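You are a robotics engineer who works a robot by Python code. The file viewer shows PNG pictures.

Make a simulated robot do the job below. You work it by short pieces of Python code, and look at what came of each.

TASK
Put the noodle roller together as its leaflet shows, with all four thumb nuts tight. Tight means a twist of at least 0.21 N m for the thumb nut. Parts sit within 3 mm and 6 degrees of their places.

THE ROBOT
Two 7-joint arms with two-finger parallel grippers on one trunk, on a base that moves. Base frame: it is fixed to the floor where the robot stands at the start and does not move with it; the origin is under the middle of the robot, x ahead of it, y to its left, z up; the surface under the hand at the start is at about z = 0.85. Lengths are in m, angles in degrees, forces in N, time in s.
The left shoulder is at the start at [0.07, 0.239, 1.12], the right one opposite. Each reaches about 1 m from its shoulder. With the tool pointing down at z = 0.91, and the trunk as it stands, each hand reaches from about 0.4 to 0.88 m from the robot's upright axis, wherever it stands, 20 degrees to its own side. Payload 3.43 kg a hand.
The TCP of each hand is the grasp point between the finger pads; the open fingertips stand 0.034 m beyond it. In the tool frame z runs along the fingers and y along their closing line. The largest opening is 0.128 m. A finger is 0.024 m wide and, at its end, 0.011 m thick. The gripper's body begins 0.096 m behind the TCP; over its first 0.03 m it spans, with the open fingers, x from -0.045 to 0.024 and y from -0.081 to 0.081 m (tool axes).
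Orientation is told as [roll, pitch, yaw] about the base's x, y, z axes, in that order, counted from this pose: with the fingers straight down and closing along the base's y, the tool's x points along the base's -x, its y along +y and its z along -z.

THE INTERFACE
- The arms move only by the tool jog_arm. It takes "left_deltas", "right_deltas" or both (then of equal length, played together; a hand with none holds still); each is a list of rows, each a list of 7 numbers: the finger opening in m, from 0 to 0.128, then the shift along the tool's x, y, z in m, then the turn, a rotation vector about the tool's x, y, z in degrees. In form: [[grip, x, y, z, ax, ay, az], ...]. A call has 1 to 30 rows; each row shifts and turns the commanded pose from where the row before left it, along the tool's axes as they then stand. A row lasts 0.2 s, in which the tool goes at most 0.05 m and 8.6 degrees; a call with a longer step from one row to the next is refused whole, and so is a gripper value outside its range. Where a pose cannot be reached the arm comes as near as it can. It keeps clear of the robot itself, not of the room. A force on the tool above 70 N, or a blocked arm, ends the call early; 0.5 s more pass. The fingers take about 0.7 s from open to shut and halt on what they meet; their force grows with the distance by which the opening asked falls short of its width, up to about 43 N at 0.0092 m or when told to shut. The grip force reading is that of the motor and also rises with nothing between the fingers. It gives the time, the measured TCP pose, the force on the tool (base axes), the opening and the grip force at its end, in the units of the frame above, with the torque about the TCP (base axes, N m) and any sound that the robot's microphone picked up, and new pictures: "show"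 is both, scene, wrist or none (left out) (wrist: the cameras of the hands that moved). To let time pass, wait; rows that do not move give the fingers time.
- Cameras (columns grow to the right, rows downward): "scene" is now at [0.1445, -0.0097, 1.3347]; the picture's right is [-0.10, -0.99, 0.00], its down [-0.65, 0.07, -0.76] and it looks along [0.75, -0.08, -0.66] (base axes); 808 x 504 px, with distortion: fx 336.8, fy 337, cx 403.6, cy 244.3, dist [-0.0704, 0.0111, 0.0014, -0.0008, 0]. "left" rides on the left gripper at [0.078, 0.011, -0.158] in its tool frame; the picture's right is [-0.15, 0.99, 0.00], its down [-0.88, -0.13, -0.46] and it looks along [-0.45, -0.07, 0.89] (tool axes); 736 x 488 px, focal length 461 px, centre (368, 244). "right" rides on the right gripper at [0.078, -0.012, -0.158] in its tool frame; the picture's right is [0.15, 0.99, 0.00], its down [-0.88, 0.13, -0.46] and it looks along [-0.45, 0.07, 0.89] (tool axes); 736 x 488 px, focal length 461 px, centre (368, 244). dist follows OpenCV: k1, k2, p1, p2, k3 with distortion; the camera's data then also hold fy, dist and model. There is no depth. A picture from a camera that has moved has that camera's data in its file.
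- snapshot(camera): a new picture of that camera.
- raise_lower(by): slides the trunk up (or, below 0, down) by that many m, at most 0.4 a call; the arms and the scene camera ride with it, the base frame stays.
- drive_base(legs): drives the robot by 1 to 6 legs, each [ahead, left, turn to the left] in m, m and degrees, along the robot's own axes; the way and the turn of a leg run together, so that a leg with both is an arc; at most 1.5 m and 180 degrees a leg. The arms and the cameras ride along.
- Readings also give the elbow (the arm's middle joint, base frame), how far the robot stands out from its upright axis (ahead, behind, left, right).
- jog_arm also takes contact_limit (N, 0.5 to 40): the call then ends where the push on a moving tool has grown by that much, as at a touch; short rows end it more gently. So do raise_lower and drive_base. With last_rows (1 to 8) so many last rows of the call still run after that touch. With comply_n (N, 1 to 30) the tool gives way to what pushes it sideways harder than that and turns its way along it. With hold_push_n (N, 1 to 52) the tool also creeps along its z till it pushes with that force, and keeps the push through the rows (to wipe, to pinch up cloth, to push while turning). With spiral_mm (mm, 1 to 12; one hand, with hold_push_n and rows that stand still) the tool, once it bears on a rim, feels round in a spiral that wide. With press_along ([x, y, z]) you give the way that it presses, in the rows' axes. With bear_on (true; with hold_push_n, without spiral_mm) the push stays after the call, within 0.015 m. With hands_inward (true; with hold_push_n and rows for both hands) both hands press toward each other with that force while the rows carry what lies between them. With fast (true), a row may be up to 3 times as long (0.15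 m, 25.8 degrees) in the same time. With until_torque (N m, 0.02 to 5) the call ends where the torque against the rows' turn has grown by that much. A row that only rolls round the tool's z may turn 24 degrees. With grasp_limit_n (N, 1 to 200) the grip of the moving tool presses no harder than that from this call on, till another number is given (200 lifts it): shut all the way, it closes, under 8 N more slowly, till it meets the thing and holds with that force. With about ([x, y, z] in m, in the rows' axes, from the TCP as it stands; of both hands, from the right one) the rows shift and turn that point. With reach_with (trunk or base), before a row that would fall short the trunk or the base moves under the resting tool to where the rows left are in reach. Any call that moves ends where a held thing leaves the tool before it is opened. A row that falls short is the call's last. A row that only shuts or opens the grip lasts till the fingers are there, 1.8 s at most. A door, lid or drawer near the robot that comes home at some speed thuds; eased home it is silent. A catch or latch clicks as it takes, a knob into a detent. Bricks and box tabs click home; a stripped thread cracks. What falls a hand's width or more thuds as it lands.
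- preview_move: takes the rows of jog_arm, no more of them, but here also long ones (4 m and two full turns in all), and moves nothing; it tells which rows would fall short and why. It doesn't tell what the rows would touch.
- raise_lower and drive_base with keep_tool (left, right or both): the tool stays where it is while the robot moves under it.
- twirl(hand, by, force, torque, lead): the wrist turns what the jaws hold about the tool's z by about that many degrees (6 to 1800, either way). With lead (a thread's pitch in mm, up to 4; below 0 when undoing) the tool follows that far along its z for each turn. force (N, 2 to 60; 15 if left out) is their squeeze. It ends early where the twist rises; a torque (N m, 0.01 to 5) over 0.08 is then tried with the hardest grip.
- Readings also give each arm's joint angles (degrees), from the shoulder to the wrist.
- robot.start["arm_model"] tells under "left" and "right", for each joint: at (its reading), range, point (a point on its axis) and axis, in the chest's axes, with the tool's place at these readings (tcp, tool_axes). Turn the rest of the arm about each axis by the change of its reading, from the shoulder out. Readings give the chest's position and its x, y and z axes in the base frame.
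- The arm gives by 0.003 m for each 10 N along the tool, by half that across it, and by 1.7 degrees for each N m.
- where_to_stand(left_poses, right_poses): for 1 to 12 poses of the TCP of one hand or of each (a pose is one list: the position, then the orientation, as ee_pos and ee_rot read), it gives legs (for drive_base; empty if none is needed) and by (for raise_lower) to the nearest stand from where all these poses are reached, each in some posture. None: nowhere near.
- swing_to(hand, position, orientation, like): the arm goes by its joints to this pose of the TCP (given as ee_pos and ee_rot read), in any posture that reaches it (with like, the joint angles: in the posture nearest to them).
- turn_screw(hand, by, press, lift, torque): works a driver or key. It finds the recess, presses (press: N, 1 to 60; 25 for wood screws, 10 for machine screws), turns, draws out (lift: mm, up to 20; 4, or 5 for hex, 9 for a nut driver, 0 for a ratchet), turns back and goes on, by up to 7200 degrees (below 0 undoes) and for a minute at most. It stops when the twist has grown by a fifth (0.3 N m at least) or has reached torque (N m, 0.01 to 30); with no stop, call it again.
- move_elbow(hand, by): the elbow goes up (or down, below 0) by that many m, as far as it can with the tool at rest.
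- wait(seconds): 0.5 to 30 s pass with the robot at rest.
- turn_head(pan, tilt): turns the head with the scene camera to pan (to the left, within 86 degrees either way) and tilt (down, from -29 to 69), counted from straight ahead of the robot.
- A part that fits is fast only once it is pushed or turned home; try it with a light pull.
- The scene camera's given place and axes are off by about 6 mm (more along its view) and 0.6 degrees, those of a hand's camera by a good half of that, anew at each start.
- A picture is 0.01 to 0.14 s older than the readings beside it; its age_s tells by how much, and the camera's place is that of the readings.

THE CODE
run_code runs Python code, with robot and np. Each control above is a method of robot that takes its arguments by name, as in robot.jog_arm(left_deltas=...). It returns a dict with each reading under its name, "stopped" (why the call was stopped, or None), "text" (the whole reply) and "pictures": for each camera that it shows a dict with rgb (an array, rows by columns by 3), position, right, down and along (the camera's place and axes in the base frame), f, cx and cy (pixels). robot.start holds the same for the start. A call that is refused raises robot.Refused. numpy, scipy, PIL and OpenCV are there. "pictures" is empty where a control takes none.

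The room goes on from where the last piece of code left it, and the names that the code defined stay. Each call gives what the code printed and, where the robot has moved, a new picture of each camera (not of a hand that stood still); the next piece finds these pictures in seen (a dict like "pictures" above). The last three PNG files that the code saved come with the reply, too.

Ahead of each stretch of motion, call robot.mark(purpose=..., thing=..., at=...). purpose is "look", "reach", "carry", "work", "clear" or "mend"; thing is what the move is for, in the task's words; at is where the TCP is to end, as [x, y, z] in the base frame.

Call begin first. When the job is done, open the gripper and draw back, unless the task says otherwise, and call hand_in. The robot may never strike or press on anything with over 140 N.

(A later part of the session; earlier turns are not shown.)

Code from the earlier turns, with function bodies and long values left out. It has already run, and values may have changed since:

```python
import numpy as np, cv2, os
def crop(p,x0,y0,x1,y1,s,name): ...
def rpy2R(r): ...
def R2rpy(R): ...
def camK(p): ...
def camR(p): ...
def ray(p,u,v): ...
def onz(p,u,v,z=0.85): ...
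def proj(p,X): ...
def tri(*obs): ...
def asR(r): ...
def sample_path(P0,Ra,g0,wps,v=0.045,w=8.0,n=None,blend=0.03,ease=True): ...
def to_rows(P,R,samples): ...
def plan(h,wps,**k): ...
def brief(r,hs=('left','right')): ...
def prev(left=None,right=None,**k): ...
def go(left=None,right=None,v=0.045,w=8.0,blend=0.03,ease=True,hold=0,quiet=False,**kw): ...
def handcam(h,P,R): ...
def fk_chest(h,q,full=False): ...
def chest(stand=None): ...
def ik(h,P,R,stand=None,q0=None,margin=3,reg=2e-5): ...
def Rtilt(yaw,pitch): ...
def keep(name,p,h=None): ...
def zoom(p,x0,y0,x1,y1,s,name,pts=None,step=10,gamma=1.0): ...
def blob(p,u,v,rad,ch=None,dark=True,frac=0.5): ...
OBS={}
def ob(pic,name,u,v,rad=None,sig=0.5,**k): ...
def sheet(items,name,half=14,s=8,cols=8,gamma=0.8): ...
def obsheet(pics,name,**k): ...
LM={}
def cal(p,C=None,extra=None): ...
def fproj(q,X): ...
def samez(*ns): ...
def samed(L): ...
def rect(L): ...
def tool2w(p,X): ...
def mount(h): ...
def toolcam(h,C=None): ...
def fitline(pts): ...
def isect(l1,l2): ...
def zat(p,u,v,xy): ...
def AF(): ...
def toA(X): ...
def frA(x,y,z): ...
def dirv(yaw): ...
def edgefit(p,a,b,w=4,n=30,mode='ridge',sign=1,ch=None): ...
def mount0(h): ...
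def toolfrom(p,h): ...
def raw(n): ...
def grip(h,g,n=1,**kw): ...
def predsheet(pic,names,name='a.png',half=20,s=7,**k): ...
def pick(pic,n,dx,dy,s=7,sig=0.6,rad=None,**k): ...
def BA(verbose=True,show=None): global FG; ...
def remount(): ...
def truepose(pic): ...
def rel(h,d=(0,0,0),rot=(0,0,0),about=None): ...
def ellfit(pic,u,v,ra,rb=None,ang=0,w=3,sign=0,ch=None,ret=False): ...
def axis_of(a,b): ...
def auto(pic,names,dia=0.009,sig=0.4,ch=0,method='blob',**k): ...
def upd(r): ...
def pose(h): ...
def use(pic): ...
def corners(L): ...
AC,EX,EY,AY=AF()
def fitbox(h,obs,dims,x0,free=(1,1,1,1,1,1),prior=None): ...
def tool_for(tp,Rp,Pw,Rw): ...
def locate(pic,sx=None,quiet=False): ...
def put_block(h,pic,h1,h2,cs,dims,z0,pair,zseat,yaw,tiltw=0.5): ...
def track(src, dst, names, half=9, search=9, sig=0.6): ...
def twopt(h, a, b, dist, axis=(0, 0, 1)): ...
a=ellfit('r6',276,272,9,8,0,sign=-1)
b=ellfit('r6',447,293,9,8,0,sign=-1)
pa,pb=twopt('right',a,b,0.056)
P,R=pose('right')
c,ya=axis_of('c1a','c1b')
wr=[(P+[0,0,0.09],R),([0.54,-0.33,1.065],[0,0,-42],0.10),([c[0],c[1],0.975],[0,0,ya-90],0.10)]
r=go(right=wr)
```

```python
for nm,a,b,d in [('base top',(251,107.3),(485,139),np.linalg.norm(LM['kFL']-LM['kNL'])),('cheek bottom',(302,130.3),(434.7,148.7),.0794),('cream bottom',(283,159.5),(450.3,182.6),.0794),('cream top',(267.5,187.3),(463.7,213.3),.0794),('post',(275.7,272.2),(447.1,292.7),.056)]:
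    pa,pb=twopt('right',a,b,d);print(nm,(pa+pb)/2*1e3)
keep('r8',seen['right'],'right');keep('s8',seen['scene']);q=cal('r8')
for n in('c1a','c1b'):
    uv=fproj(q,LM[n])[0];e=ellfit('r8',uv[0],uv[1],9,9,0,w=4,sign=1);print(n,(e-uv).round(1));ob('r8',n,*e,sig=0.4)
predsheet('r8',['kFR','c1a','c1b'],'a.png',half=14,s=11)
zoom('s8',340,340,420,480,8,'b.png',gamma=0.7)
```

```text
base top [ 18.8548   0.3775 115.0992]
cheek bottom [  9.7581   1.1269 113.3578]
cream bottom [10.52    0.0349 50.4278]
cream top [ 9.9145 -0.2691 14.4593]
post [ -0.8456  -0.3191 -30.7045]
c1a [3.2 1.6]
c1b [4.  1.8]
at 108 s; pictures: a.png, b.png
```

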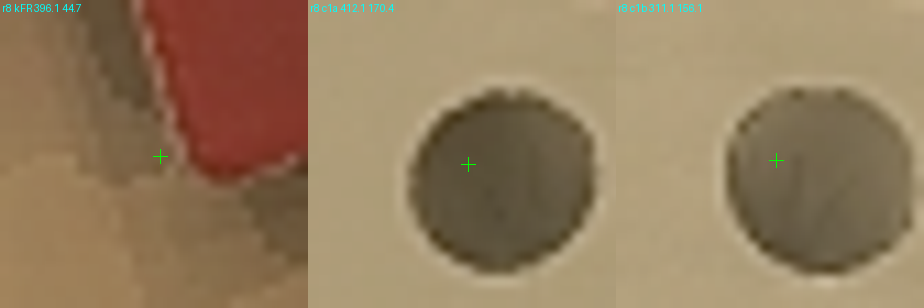

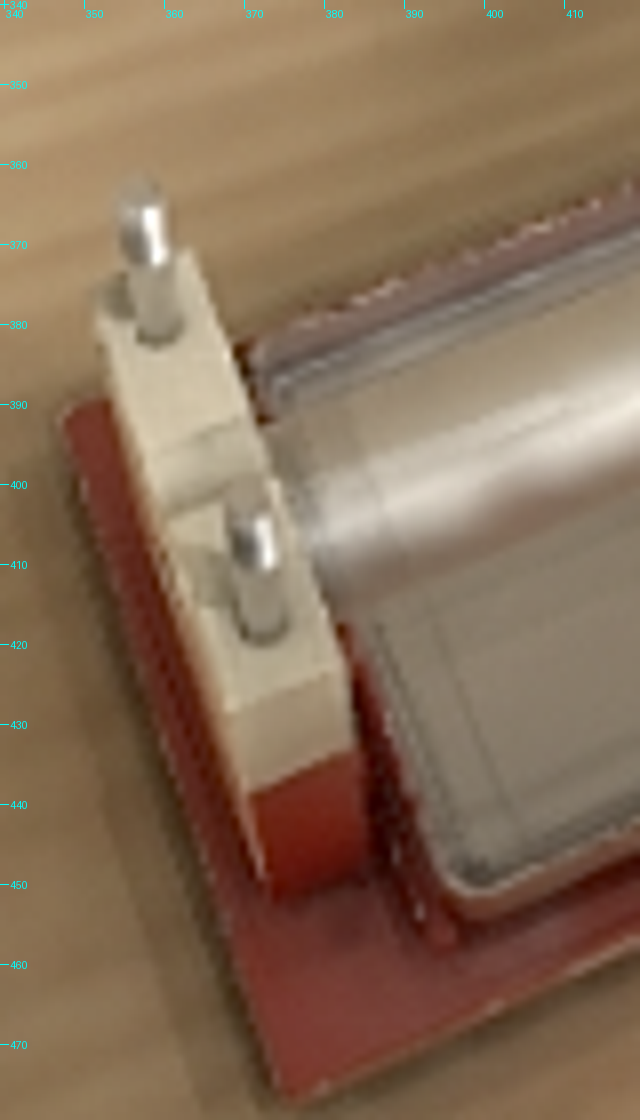

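```python
pick('r8','kFR',42,30,s=11,sig=0.8);locate('r8');use('r8');c,ya=axis_of('c1a','c1b')
r=go(right=[([c[0],c[1],0.902],[0,0,ya-90],0.094)],v=0.025)
r=grip('right',0.068,n=2)
if 0.073<r['right_opening']<0.082:
    P,R=pose('right');PR=(LM['FR']+LM['NR'])/2
    wr=[(P+[0,0,0.10],R),([0.555,-0.39,1.10],[0,0,-50]),([PR[0],PR[1],1.10],[0,0,AY-90])]
    rr=prev(right=wr)
    robot.mark(purpose='carry',thing='cream bearing block',at=[PR[0],PR[1],0.976])
    r=go(right=wr)
keep('r9',robot.snapshot(camera='right')['pictures']['right'],'right');q=cal('r9')
zoom('r9',255,65,480,265,6,'a.png',pts=fproj(q,[LM[n] for n in('FR','NR','kFR','kNR')]),gamma=0.8)
predsheet('r9',['NR','FR','kNR','kFR'],'b.png',half=14,s=11,cols=4,gamma=0.7)
```

```text
r8 extra [-0.6 -0.2 -0.5] [ 0.16 -0.3  -0.07] {'c1a': 0.3, 'c1b': 0.3, 'kFR': 0.6}
seen pose [ 0.5837 -0.4036  0.9745] [ -0.11   0.25 -21.03]
t 109.0 stopped: None
  right [0.5796, -0.4027, 0.9028] [0.5, -0.3, -21.6] F [0.5, 0.9, 0.7] T [-0.01, 0.02, -0.01] open 0.0943 gf 0.0 q [86.8, 38.6, -95.8, 114.7, -95.9, 83.4, -92.1]
   right joints allow a turn about the tool's z of : [260.0, -80.0]
t 109.8 stopped: None
  right [0.5794, -0.4027, 0.9028] [0.4, -0.2, -21.6] F [-0.6, -1.2, 0.5] T [0.04, 0.0, -0.02] open 0.079 gf 42.5 q [86.9, 38.6, -95.8, 114.7, -95.9, 83.5, -92.1]
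   left_mean force : [0.01, -0.17, -0.4]
   right_mean force : [-0.05, -0.23, 0.17]
   right joints allow a turn about the tool's z of : [260.0, -80.0]
every row is in reach
t 112.5 stopped: None
  right [0.4598, -0.3594, 1.1] [0.0, -0.4, -83.3] F [0.0, 0.4, -1.1] T [0.0, 0.01, -0.04] open 0.079 gf 43.4 q [111.8, 38.2, -89.7, 132.7, -68.4, 88.9, -12.7]
   right joints allow a turn about the tool's z of : [220.0, -160.0]
at 113 s; pictures: scene, right, a.png, b.png
```

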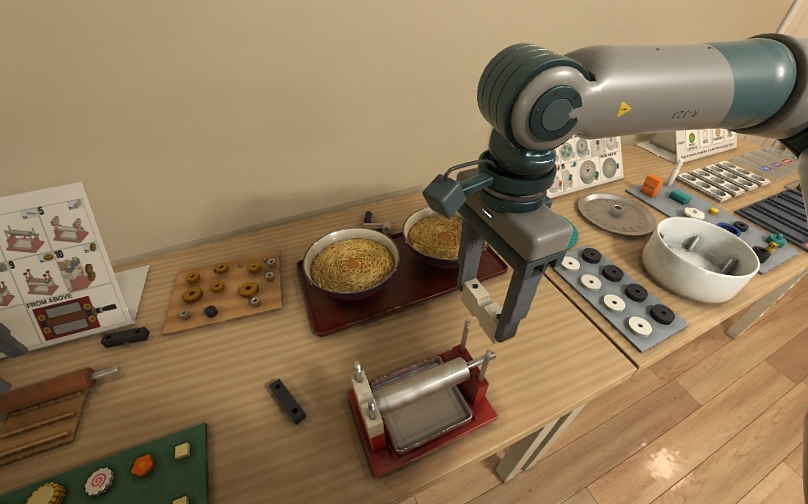

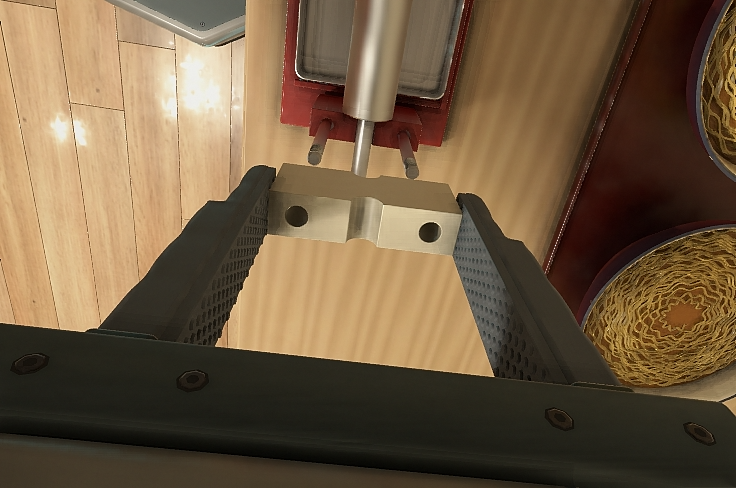

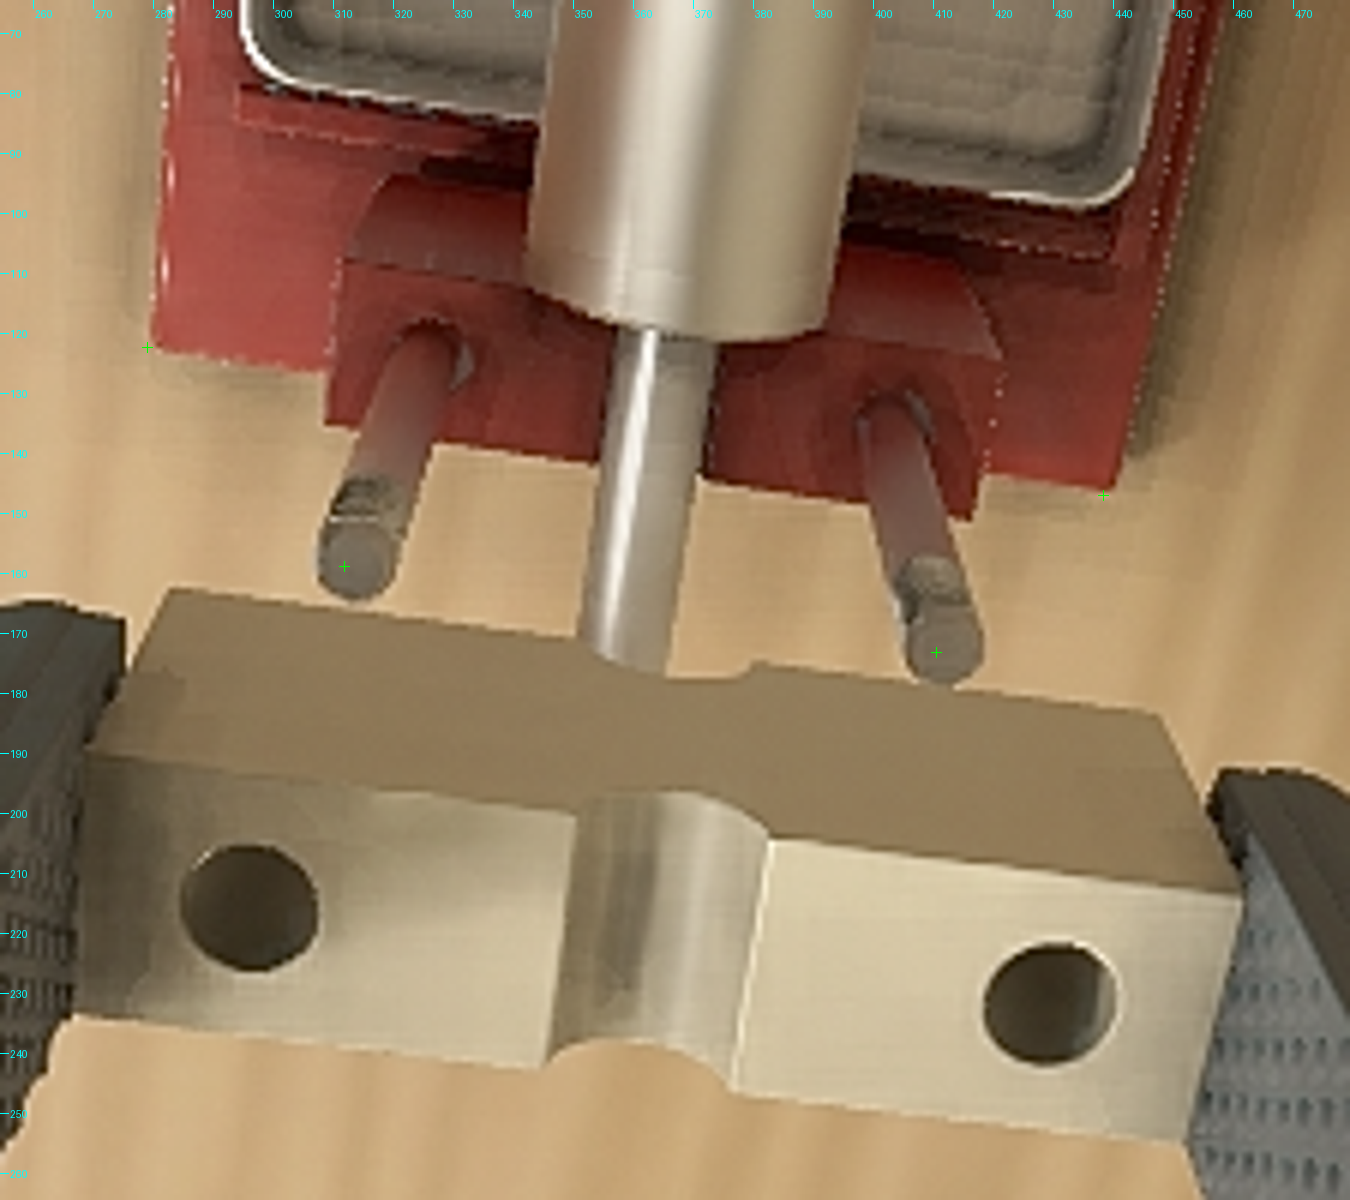

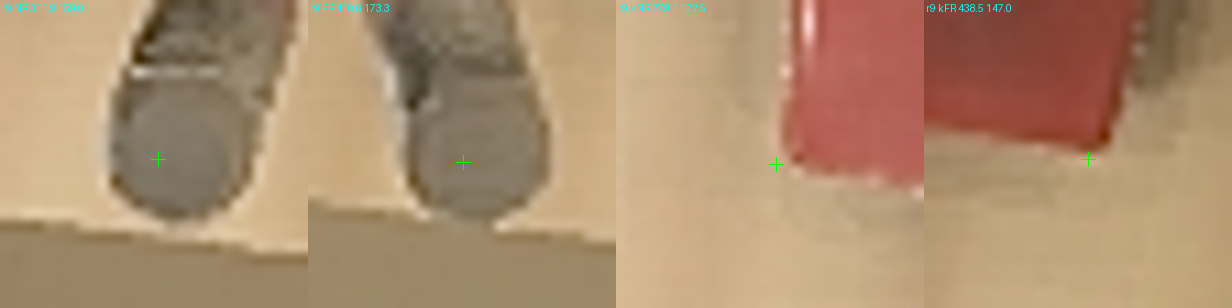

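```python
for n,dx,dy in [('NR',20,-4),('FR',15,-6),('kNR',7,5),('kFR',20,-5)]: pick('r9',n,dx,dy,s=11,sig=0.4 if n in('FR','NR') else 0.7)
for k in('cRf','cRn','cLof'): LM.pop(k,None)
import time;t=time.time();BA(show=['FL','FR','NL','NR','cap','s3','n3','g1','b1a','b1b','b2f']);AC,EX,EY,AY=AF();print(AC,AY,time.time()-t)
h1=ellfit('r9',296,215.7,11.5,10.5,0,sign=1);h2=ellfit('r9',429.4,231.6,11.3,10.2,0,sign=1);print(h1,h2)
r=put_block('right','r9',h1,h2,[(268.3,189),(461.8,213.2),(266.7,233.5),(452,254.8),(282.7,162.5),(447.7,183.5)],[0.0197,0.0795,0.0372],0.016,('FR','NR'),0.924,AY-90)
```

```text
scene mm [-1.6 -6.1  3.5] deg [0.02 0.34 0.85] sd [1.1 1.3 0.9] [0.16 0.14 0.13]
left mm [ 0.5 -1.5  4.6] deg [-0.23  0.47  0.16] sd [0.4 0.5 0.7] [0.11 0.09 0.07]
right mm [2.5 0.4 1.4] deg [0.3  0.15 0.34] sd [0.4 0.5 0.7] [0.11 0.1  0.07]
FG [0.0117 0.0004 0.0339] tipres 0.6
extras {'l0': (0.7, 0.2), 'l10': (1.3, 0.28), 'l11': (0.2, 0.08), 'l12': (0.4, 0.17), 'l13': (0.2, 0.12), 'l14': (0.1, 0.02), 'l2': (0.3, 0.22), 'l5': (1.7, 0.12), 'l6': (0.3, 0.03), 'l7': (0.5, 0.05), 'l8': (1.8, 0.17), 'l9': (0.6, 0.12), 'r0': (0.6, 0.18), 'r1': (0.3, 0.1), 'r2': (0.2, 0.19), 'r3': (0.3, 0.04), 'r4': (0.2, 0.13), 'r5': (0.5, 0.39), 'r6': (0.7, 0.2), 'r8': (0.5, 0.24), 'r9': (0.1, 0.06), 's0': (0.1, 0.05), 's1': (0.1, 0.03), 's4': (0.1, 0.04)}
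FL [ 0.4676 -0.1863  1.007 ] [0.3 0.3 0.7] {'s1': 0.8, 's0': 0.6, 'r0': 0.3, 'r1': 0.6, 'l5': 0.2, 'l12': 0.3, 'r4': 0.2, 'r6': 0.1}
FR [ 0.4863 -0.3573  1.0069] [0.3 0.3 0.7] {'s1': 1.7, 's0': 1.1, 'r0': 0.7, 'r1': 0.8, 'l5': 1.0, 'l8': 0.6, 'l10': 0.0, 'l14': 0.0, 'r9': 0.2}
NL [ 0.4121 -0.1924  1.0071] [0.3 0.3 0.7] {'s1': 0.4, 's0': 0.1, 'r0': 0.5, 'l5': 0.9, 'l12': 0.3, 'r4': 0.2, 'r6': 0.2}
NR [ 0.4308 -0.3633  1.0071] [0.3 0.3 0.7] {'s1': 0.4, 's0': 0.2, 'r0': 0.5, 'l5': 0.5, 'l6': 0.1, 'l7': 0.6, 'l8': 0.2, 'l10': 0.6, 'r9': 0.2}
b1a [0.7396 0.2212 0.869 ] [0.9 0.8 1. ] {'l0': 0.1}
b1b [0.7417 0.277  0.869 ] [0.9 0.8 1. ] {'l0': 0.1, 'l13': 0.0}
b2f [ 0.5447 -0.0502  0.869 ] [0.5 0.5 1. ] {'s1': 0.1, 's0': 0.1, 'l9': 0.0, 's4': 0.1}
cap [0.7498 0.0786 0.88  ] [184.8 118.7 300. ] {'l11': 0.0}
g1 [0.8169 0.1282 0.8695] [0.9 0.7 1.2] {'s1': 0.2, 's0': 0.2, 'l0': 0.1, 'l11': 0.1, 'l12': 0.2}
n3 [0.8235 0.075  0.8716] [0.9 0.7 1.2] {'s1': 0.3, 's0': 0.1, 'l0': 0.3, 'l11': 0.3, 'l12': 0.1}
s3 [ 0.754  -0.0095  0.8714] [0.8 0.6 1.2] {'s1': 0.6, 's0': 0.4, 'l11': 0.1, 'l12': 0.3}
cost 51.70258854235168 167
[ 0.4492 -0.2748  0.    ] 6.247807561695737 8.743584871292114
[296.1235 215.8577] [429.4782 231.942 ]
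box [-1.62 -0.2  17.09] [ 0.21 -0.07 -0.41] [19.8 79.5 37.1] res [-0.  -0.5  0.  -0.7  0.   1.   0.4  0.6 -0.2  0.4 -0.3  0.9  0.2 -0.  -0.2 -0. ]
seen pose [ 0.4593 -0.3597  1.0993] [  0.06  -0.23 -83.33]
aim [ 0.4586 -0.3586  1.0662] [  0.1026   0.0352 -84.1648] seat at 0.9782307680313184
t 113.6 stopped: None
  right [0.4597, -0.3574, 1.0662] [0.1, 0.0, -84.4] F [0.2, -1.4, -0.9] T [0.04, 0.0, 0.0] open 0.079 gf 43.0 q [108.4, 38.3, -91.4, 134.5, -72.9, 87.0, -10.3]
   right joints allow a turn about the tool's z of : [210.0, -170.0]
t 114.9 stopped: None
  right [0.4581, -0.3579, 1.0461] [0.0, -0.1, -84.3] F [1.0, -3.4, 0.2] T [-0.1, -0.04, 0.08] open 0.079 gf 43.2 q [106.7, 38.1, -93.3, 135.6, -76.0, 85.7, -9.4]
   right joints allow a turn about the tool's z of : [200.0, -160.0]
t 118.8 stopped: stopped in row 15 (right hand): the force on the tool changed by as much as was asked; the commanded pose now lies on the row's line, as far along as the tool got
  right [0.4582, -0.3585, 0.9784] [0.1, -0.1, -84.4] F [0.2, 0.3, 0.1] T [-0.03, -0.03, -0.04] open 0.079 gf 43.4 q [99.6, 37.8, -98.2, 137.1, -86.8, 82.9, -7.3]
   right joints allow a turn about the tool's z of : [180.0, -160.0]
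   stopped in row 15 (right hand) : the force on the tool changed by as much as was asked; the commanded pose now lies on the row's line, as far along as the tool got
at 119 s; pictures: scene, right
```

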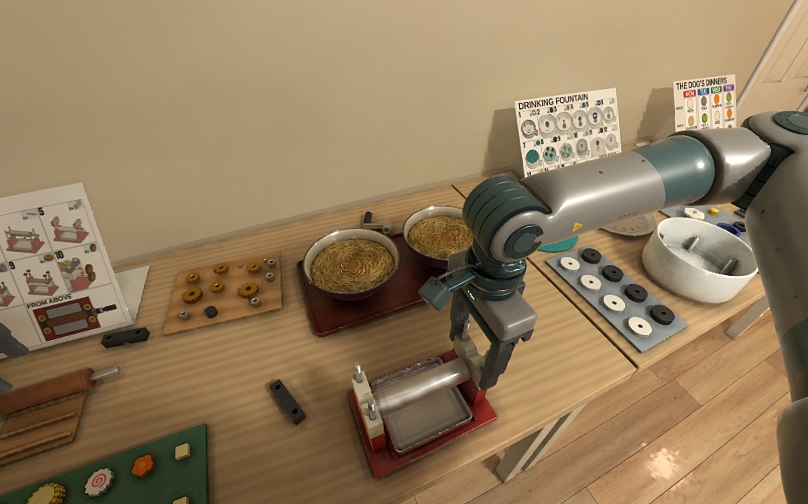

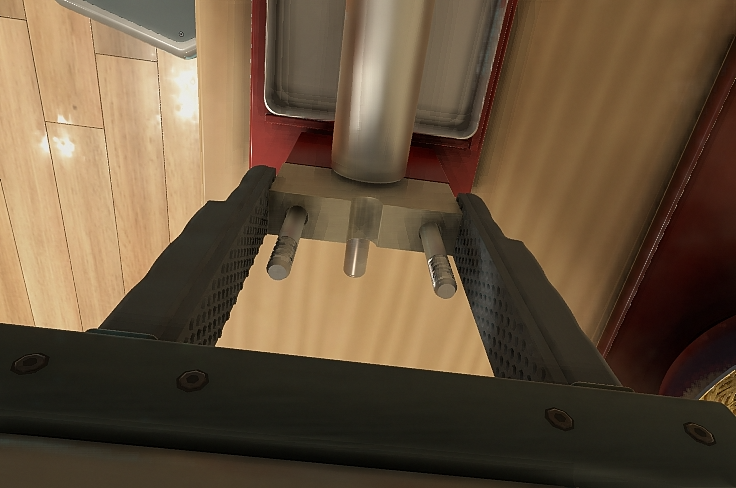

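```python
keep('r10',seen['right'],'right')
keep('l18',robot.snapshot(camera='left')['pictures']['left'],'left')
print(auto('l18',['b1b']));locate('l18')
zoom('l18',280,0,400,60,8,'a.png');zoom('l18',320,230,420,310,8,'b.png')
```

```text
{'b1b': array([1.3, 0.7])}
l18 extra [-0.1 -0.1 -0.1] [ 0.05 -0.08 -0.02] {'b1b': 0.0}
at 119 s; pictures: a.png, b.png
```

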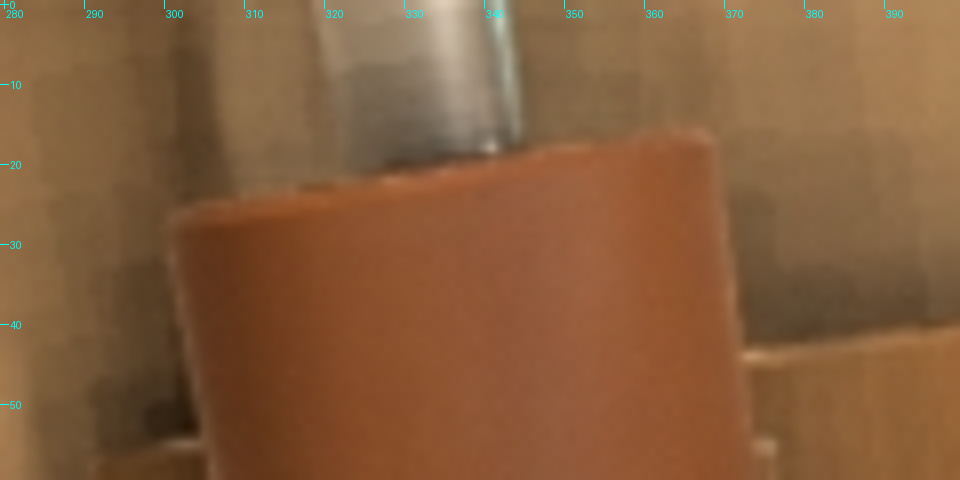

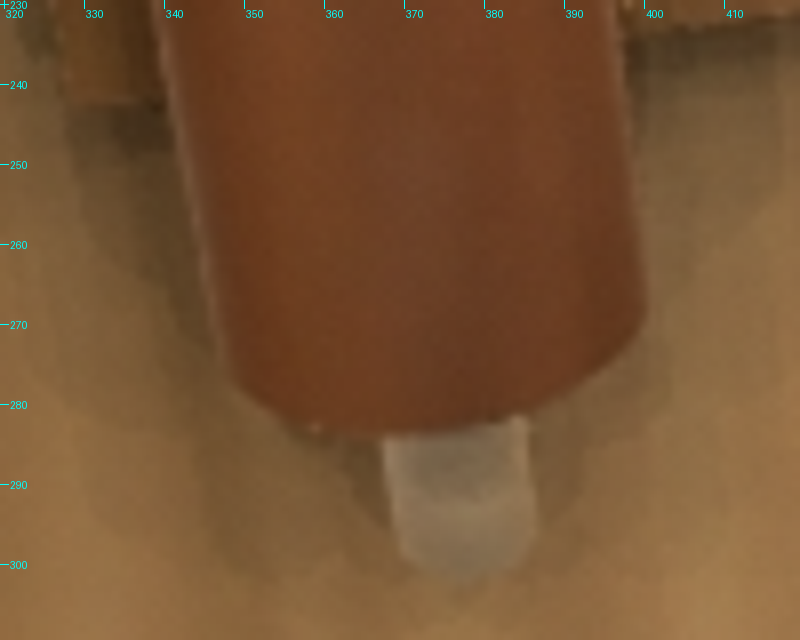

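```python
q=cal('l18');A1=onz(q,334.8,20.8,0.872);A2=onz(q,373.8,269.5,0.872);ya=np.degrees(np.arctan2(*(A2-A1)[[1,0]]));print(A1,A2,np.linalg.norm(A1-A2),ya)
RC=(A1+A2)/2-0.002*dirv(ya)
P,R=pose('right')
robot.mark(purpose='clear',thing='cream bearing block',at=[0.54,-0.58,1.11])
r=grip('right',0.098)
use('l18')
robot.mark(purpose='reach',thing='brown roller',at=[RC[0],RC[1],0.897])
r=go(left=[([RC[0],RC[1],0.945],[0,0,ya],0.055),([RC[0],RC[1],0.897],[0,0,ya],0.052)],right=[(P+[0,0,0.09],R),([0.54,-0.58,1.11],[0,0,-60],0.07)],v=0.04)
r=grip('left',0.024,n=2)
if 0.03<r['left_opening']<0.039:
    P,R=pose('left');Pe=frA(0.001,-0.001,1.018)
    wl=[(P+[0,0,0.07],R),([0.56,0.08,1.09],[0,0,96]),(frA(0,0.01,1.09),[0,0,AY+90]),(Pe,[0,0,AY+90])]
    rr=prev(left=wl)
    robot.mark(purpose='carry',thing='brown roller',at=list(frA(0,-0.002,0.987)))
    r=go(left=wl)
keep('l19',robot.snapshot(camera='left')['pictures']['left'],'left');q=cal('l19')
zoom('l19',165,0,485,90,4.5,'a.png',pts=fproj(q,[LM['FR'],frA(.0397,-.0762,.9617),frA(-.0397,-.0762,.9617),frA(0,-.0762,.9617)]),gamma=0.7)
zoom('l19',290,290,460,385,7,'b.png',gamma=0.8)
```

```text
[0.652  0.2785 0.872 ] [0.6377 0.427  0.872 ] 0.14918791914329432 95.51867584440927
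t 119.4 stopped: None
  right [0.4589, -0.358, 0.978] [0.0, -0.2, -84.4] F [-0.8, 0.0, -1.2] T [-0.02, 0.0, 0.03] open 0.098 gf 0.0 q [99.5, 37.8, -98.3, 137.1, -86.9, 82.9, -7.3]
   left_mean force : [0.04, -0.03, -0.1]
   right_mean force : [0.21, -0.1, -0.32]
   right joints allow a turn about the tool's z of : [180.0, -160.0]
seen pose [0.6407 0.3499 0.9811] [ 0.21  0.25 95.77]
t 122.6 stopped: None
  left [0.6439, 0.3521, 0.8964] [0.4, 0.1, 95.3] F [-0.4, 0.3, -1.4] T [-0.03, -0.02, 0.02] open 0.0527 gf 0.0 q [92.8, 84.7, -103.8, 102.5, -92.1, 79.3, -56.5]
  right [0.5398, -0.5824, 1.1097] [0.4, 0.4, -60.1] F [-0.9, -0.4, 0.7] T [0.04, -0.02, 0.0] open 0.0702 gf 0.1 q [106.4, 59.7, -88.6, 111.4, -76.3, 100.7, -77.0]
   left joints allow a turn about the tool's z of : [110.0, -220.0]
   right joints allow a turn about the tool's z of : [250.0, -90.0]
t 123.3 stopped: None
  left [0.6437, 0.3519, 0.8965] [-0.2, 0.1, 95.4] F [1.5, 0.0, 1.0] T [0.06, -0.02, 0.01] open 0.035 gf 42.8 q [92.8, 85.0, -103.8, 102.9, -92.4, 78.9, -56.3]
   left_mean force : [0.31, 0.02, 0.77]
   right_mean force : [-0.06, -0.25, 0.11]
   left joints allow a turn about the tool's z of : [110.0, -220.0]
every row is in reach
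t 128.7 stopped: None
  left [0.4511, -0.2743, 1.0194] [0.3, -0.3, 96.1] F [-0.6, -0.3, -3.1] T [-0.01, 0.03, -0.01] open 0.035 gf 43.1 q [106.3, 7.4, -95.9, 121.6, -77.9, 78.5, 38.4]
   left joints allow a turn about the tool's z of : [210.0, -180.0]
at 129 s; pictures: scene, right, left, a.png, b.png
```

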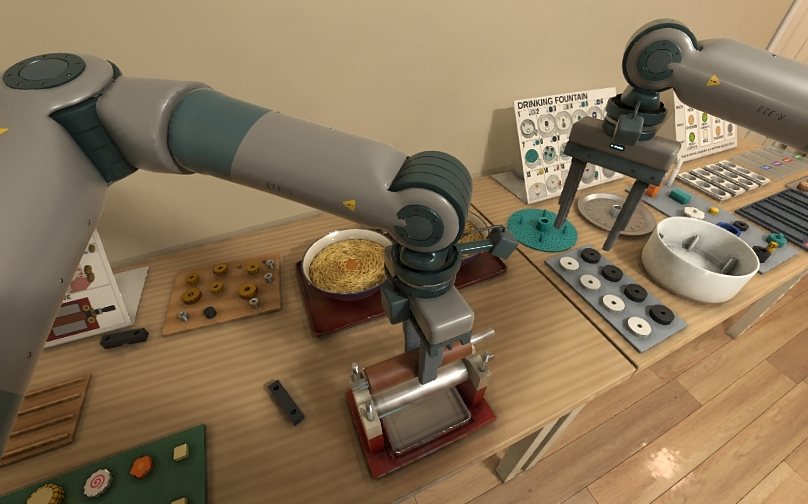

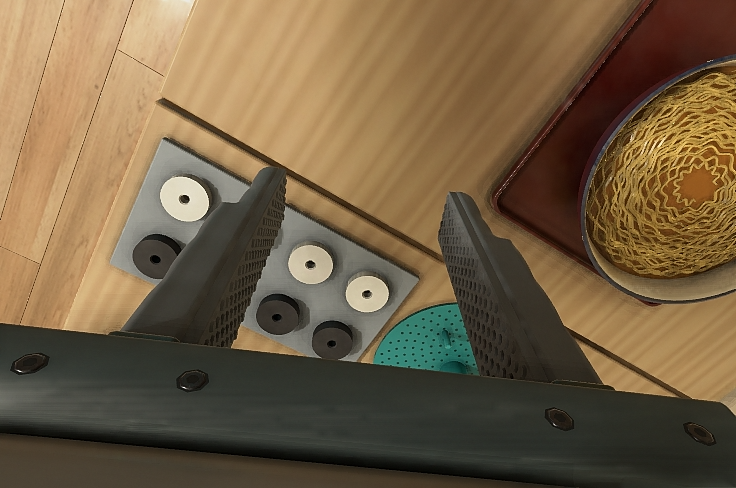

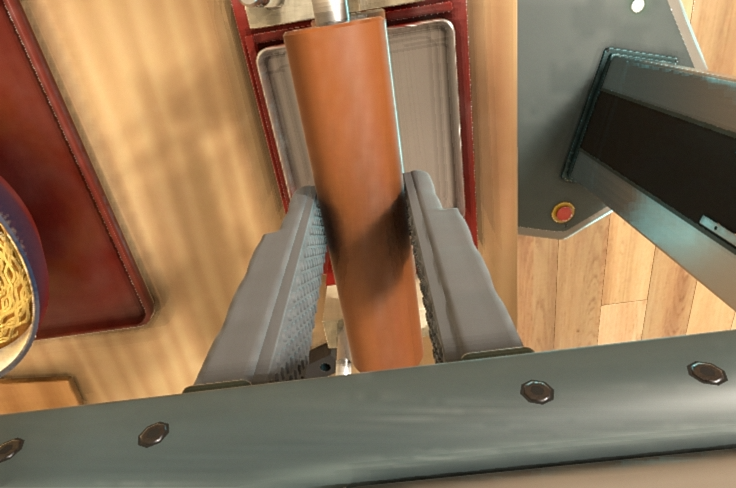

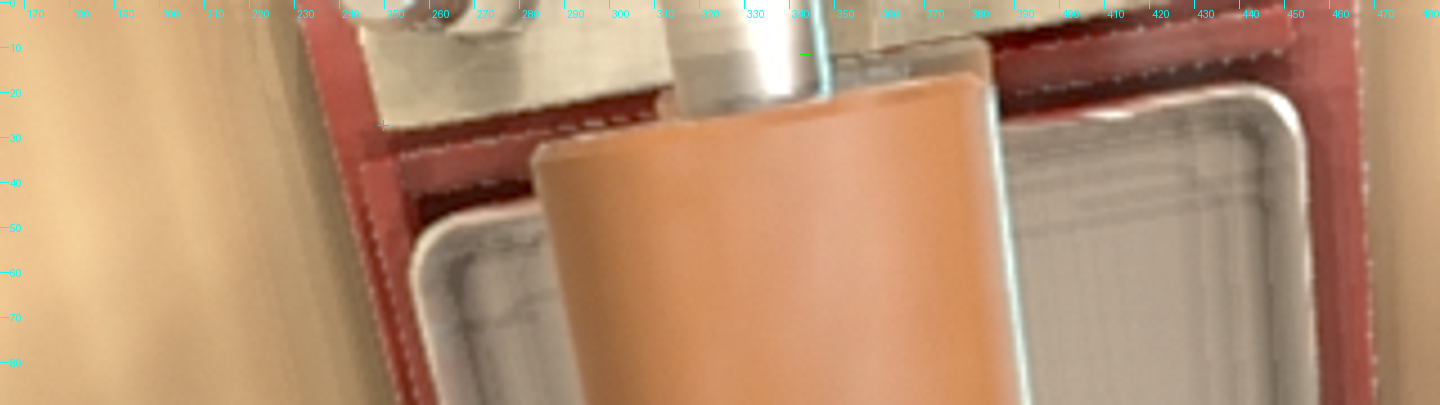

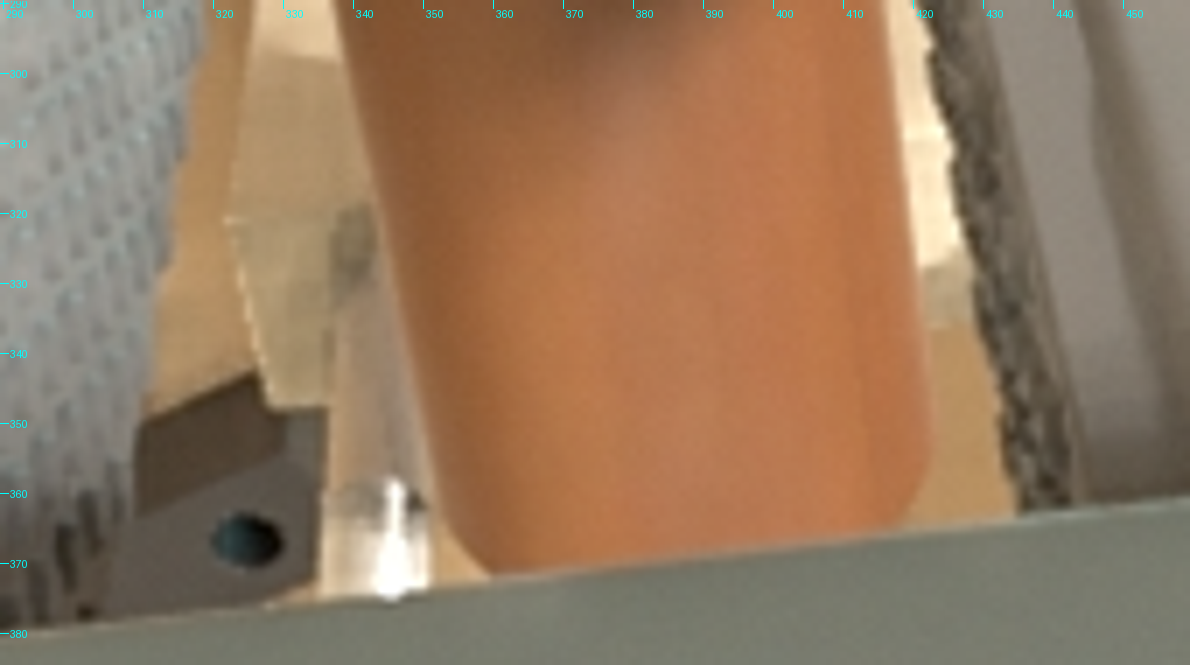

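```python
LM['t1']=frA(.0397,-.0762,.9617);LM['t2']=frA(.0397,.0762,.9617);LM['t3']=frA(.0397,.0958,.9617)
ob('l19','t1',249.7,28.8,sig=.8);ob('l19','t2',321.8,320.8,sig=.8);ob('l19','t3',328.3,348,sig=.8);ob('l19','b2n',324.7,366.8,sig=.6)
locate('l19');q=cal('l19');Pt,Rt=truepose('l19');print(toA(Pt),R2rpy(Rt))
for k in('t1','t2','t3'): OBS.pop(('l19',k));LM.pop(k)
zr=Pt[2]-0.0255
f1=toA(onz(q,333.6,24.3,zr));f2=toA(onz(q,387,358,zr));print('faces',f1,f2,np.linalg.norm(f1-f2))
yc=(toA(onz(q,260,27.2,.9617))[1]+toA(onz(q,400,4,.9617))[1])/2;print('cream edge',yc)
dx=-(f1[0]+f2[0])/2;dy=(yc+0.0014)-f1[1];dyaw=np.degrees((f2[0]-f1[0])/0.15);print(dx,dy,dyaw)
if abs(dx)<0.006 and abs(dy)<0.006:
    use('l19')
    r=go(left=[rel('left',dx*EX+dy*EY+[0,0,0.9835-zr],(0,0,dyaw))],v=0.008)
    r=go(left=[rel('left',[0,0,-0.028])],v=0.004,contact_limit=8,ease=False)
```

```text
l19 extra [-0.  -0.3  0.1] [ 0.05 -0.03  0.06] {'t1': 0.1, 't2': 0.2, 't3': 0.8, 'b2n': 0.4}
[ 0.0035 -0.0015  1.0213] [ 0.3852 -0.2356 95.8824]
faces [ 0.0029 -0.0735  0.9958] [0.0044 0.0795 0.9958] 0.15305757250229926
cream edge -0.07602206757300589
-0.003649945833638863 -0.001094650447810805 0.5552251739990031
seen pose [ 0.4528 -0.2759  1.0213] [ 0.39 -0.24 95.88]
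t 129.7 stopped: None
  left [0.4494, -0.2763, 1.0067] [0.0, -0.2, 96.9] F [-0.5, -0.4, -2.6] T [-0.01, -0.03, 0.01] open 0.035 gf 43.5 q [106.0, 6.5, -97.6, 122.1, -79.4, 77.0, 40.5]
   left joints allow a turn about the tool's z of : [210.0, -170.0]
t 131.7 stopped: stopped in row 7 (left hand): the force on the tool changed by as much as was asked; the commanded pose now lies on the row's line, as far along as the tool got
  left [0.4487, -0.2769, 0.9862] [-0.1, 0.2, 96.7] F [1.4, -0.1, -3.3] T [-0.08, -0.03, -0.08] open 0.035 gf 43.2 q [104.1, 6.0, -99.2, 122.6, -82.6, 76.0, 41.4]
   left joints allow a turn about the tool's z of : [210.0, -130.0]
   stopped in row 7 (left hand) : the force on the tool changed by as much as was asked; the commanded pose now lies on the row's line, as far along as the tool got
at 132 s; pictures: scene, left
```

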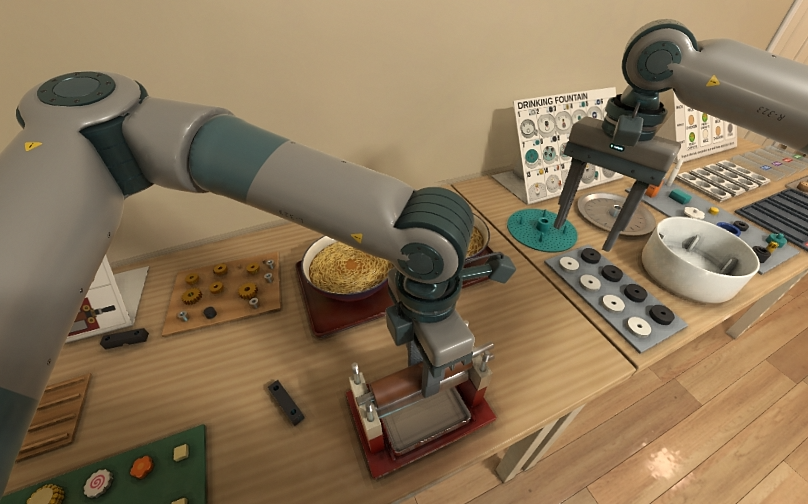

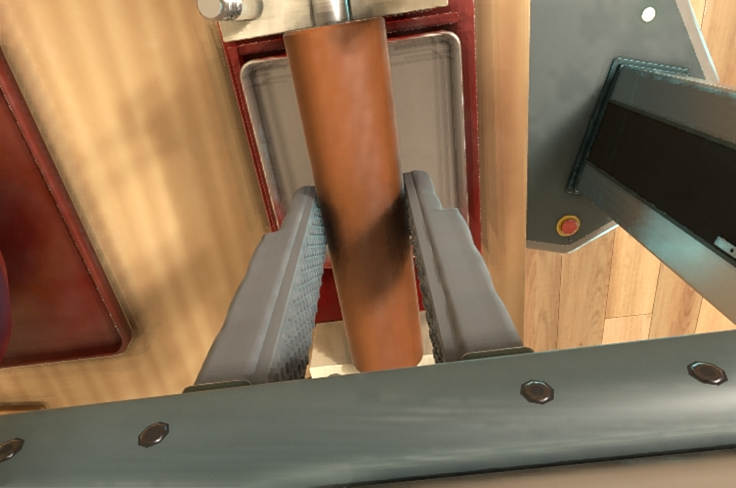

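```python
P,R=pose('left');c,ya=axis_of('b2f','b2n');print(c,ya)
robot.mark(purpose='clear',thing='brown roller',at=list(P+[0,0,0.08]))
r=grip('left',0.056)
wl=[(P+[0,0,0.08],R,0.056),([0.505,-0.10,1.065],[0,0,ya+85],0.10),([c[0],c[1],0.965],[0,0,ya+90],0.10)]
robot.mark(purpose='reach',thing='black bearing cap',at=[c[0],c[1],0.888])
r=go(left=wl)
```

```text
[ 0.5199 -0.063   0.869 ] 27.36309224224462
t 132.3 stopped: None
  left [0.4485, -0.2772, 0.9868] [0.4, -0.1, 96.9] F [0.0, 0.2, -0.2] T [-0.06, 0.04, 0.0] open 0.0563 gf 0.1 q [103.9, 6.1, -99.2, 122.3, -82.0, 76.1, 41.3]
   left_mean force : [0.35, 0.07, -0.8]
   right_mean force : [0.04, 0.2, 0.06]
   left joints allow a turn about the tool's z of : [210.0, -130.0]
t 134.9 stopped: None
  left [0.52, -0.0624, 0.966] [-0.2, -0.1, 117.3] F [0.7, -0.6, -1.1] T [-0.02, 0.0, 0.0] open 0.1002 gf 0.0 q [101.7, 40.5, -104.4, 136.8, -89.1, 79.1, 42.7]
   left joints allow a turn about the tool's z of : [210.0, -130.0]
at 135 s; pictures: scene, left
```

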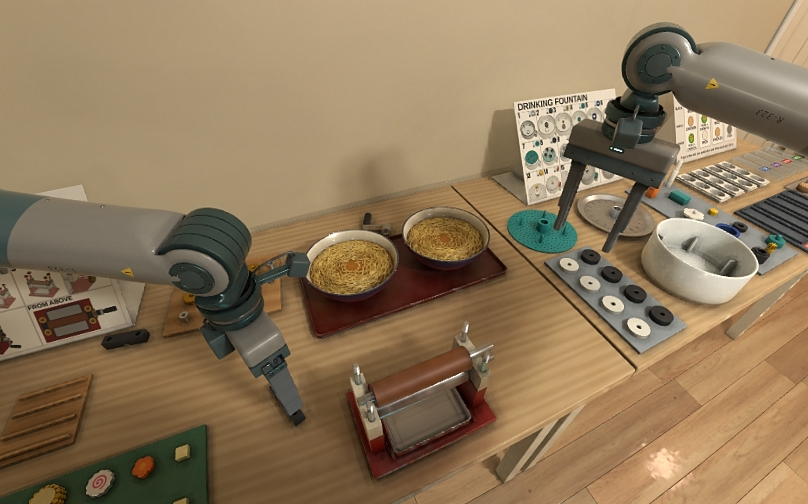

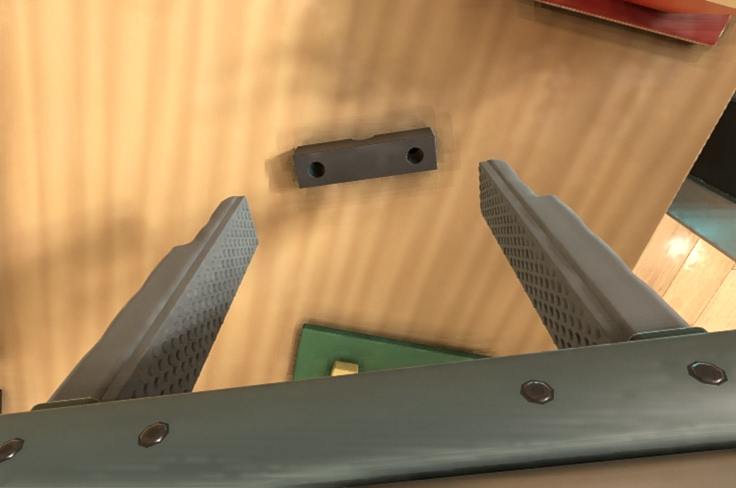

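```python
keep('l20',seen['left'],'left');print(auto('l20',['b2f','b2n'],ch=None));locate('l20');use('l20');c,ya=axis_of('b2f','b2n')
r=go(left=[([c[0],c[1],0.8885],[0,0,ya+90],0.094)],v=0.025)
r=grip('left',0.068,n=2)
if 0.073<r['left_opening']<0.082:
    P,R=pose('left');PR=(LM['FR']+LM['NR'])/2
    wl=[(P+[0,0,0.13],R),([0.50,-0.12,1.09],[0,0,110]),([PR[0],PR[1],1.09],[0,0,AY+90])]
    rr=prev(left=wl)
    robot.mark(purpose='carry',thing='black bearing cap',at=[PR[0],PR[1],1.0])
    r=go(left=wl)
keep('l21',robot.snapshot(camera='left')['pictures']['left'],'left');q=cal('l21')
zoom('l21',255,65,480,265,6,'a.png',pts=fproj(q,[LM[n] for n in('FR','NR','kFR','kNR')]),gamma=0.6)
predsheet('l21',['FR','NR','kFR','kNR','kFL','kNL'],'b.png',half=14,s=11,cols=4,gamma=0.9)
```

```text
{'b2f': array([ 3.4, -0.4]), 'b2n': array([ 2.3, -0.3])}
l20 extra [-0.4  0.1 -0.4] [-0.03 -0.24 -0.03] {'b2f': 0.6, 'b2n': 0.4}
seen pose [ 0.5203 -0.0638  0.9657] [ -0.44  -0.13 117.18]
t 136.6 stopped: None
  left [0.5186, -0.061, 0.8882] [0.2, 0.0, 117.5] F [0.8, -0.3, 0.3] T [0.04, 0.01, 0.0] open 0.0942 gf 0.0 q [93.9, 39.9, -109.6, 135.4, -100.2, 75.8, 44.1]
   left joints allow a turn about the tool's z of : [220.0, -130.0]
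t 137.4 stopped: None
  left [0.5185, -0.0613, 0.8878] [0.2, 0.0, 117.5] F [0.3, 0.4, 1.5] T [-0.01, -0.05, 0.0] open 0.0787 gf 42.9 q [93.9, 39.8, -109.6, 135.4, -100.2, 75.9, 44.1]
   left_mean force : [0.0, -0.06, 0.51]
   right_mean force : [-0.15, -0.2, 0.06]
   left joints allow a turn about the tool's z of : [220.0, -130.0]
every row is in reach
t 140.4 stopped: None
  left [0.4599, -0.3604, 1.0902] [-0.1, 0.1, 96.4] F [0.2, -0.3, 0.0] T [0.03, -0.02, -0.02] open 0.0787 gf 43.3 q [111.5, -1.9, -90.9, 104.9, -70.0, 82.9, 32.1]
   left joints allow a turn about the tool's z of : [210.0, -170.0]
at 140 s; pictures: scene, left, a.png, b.png
```

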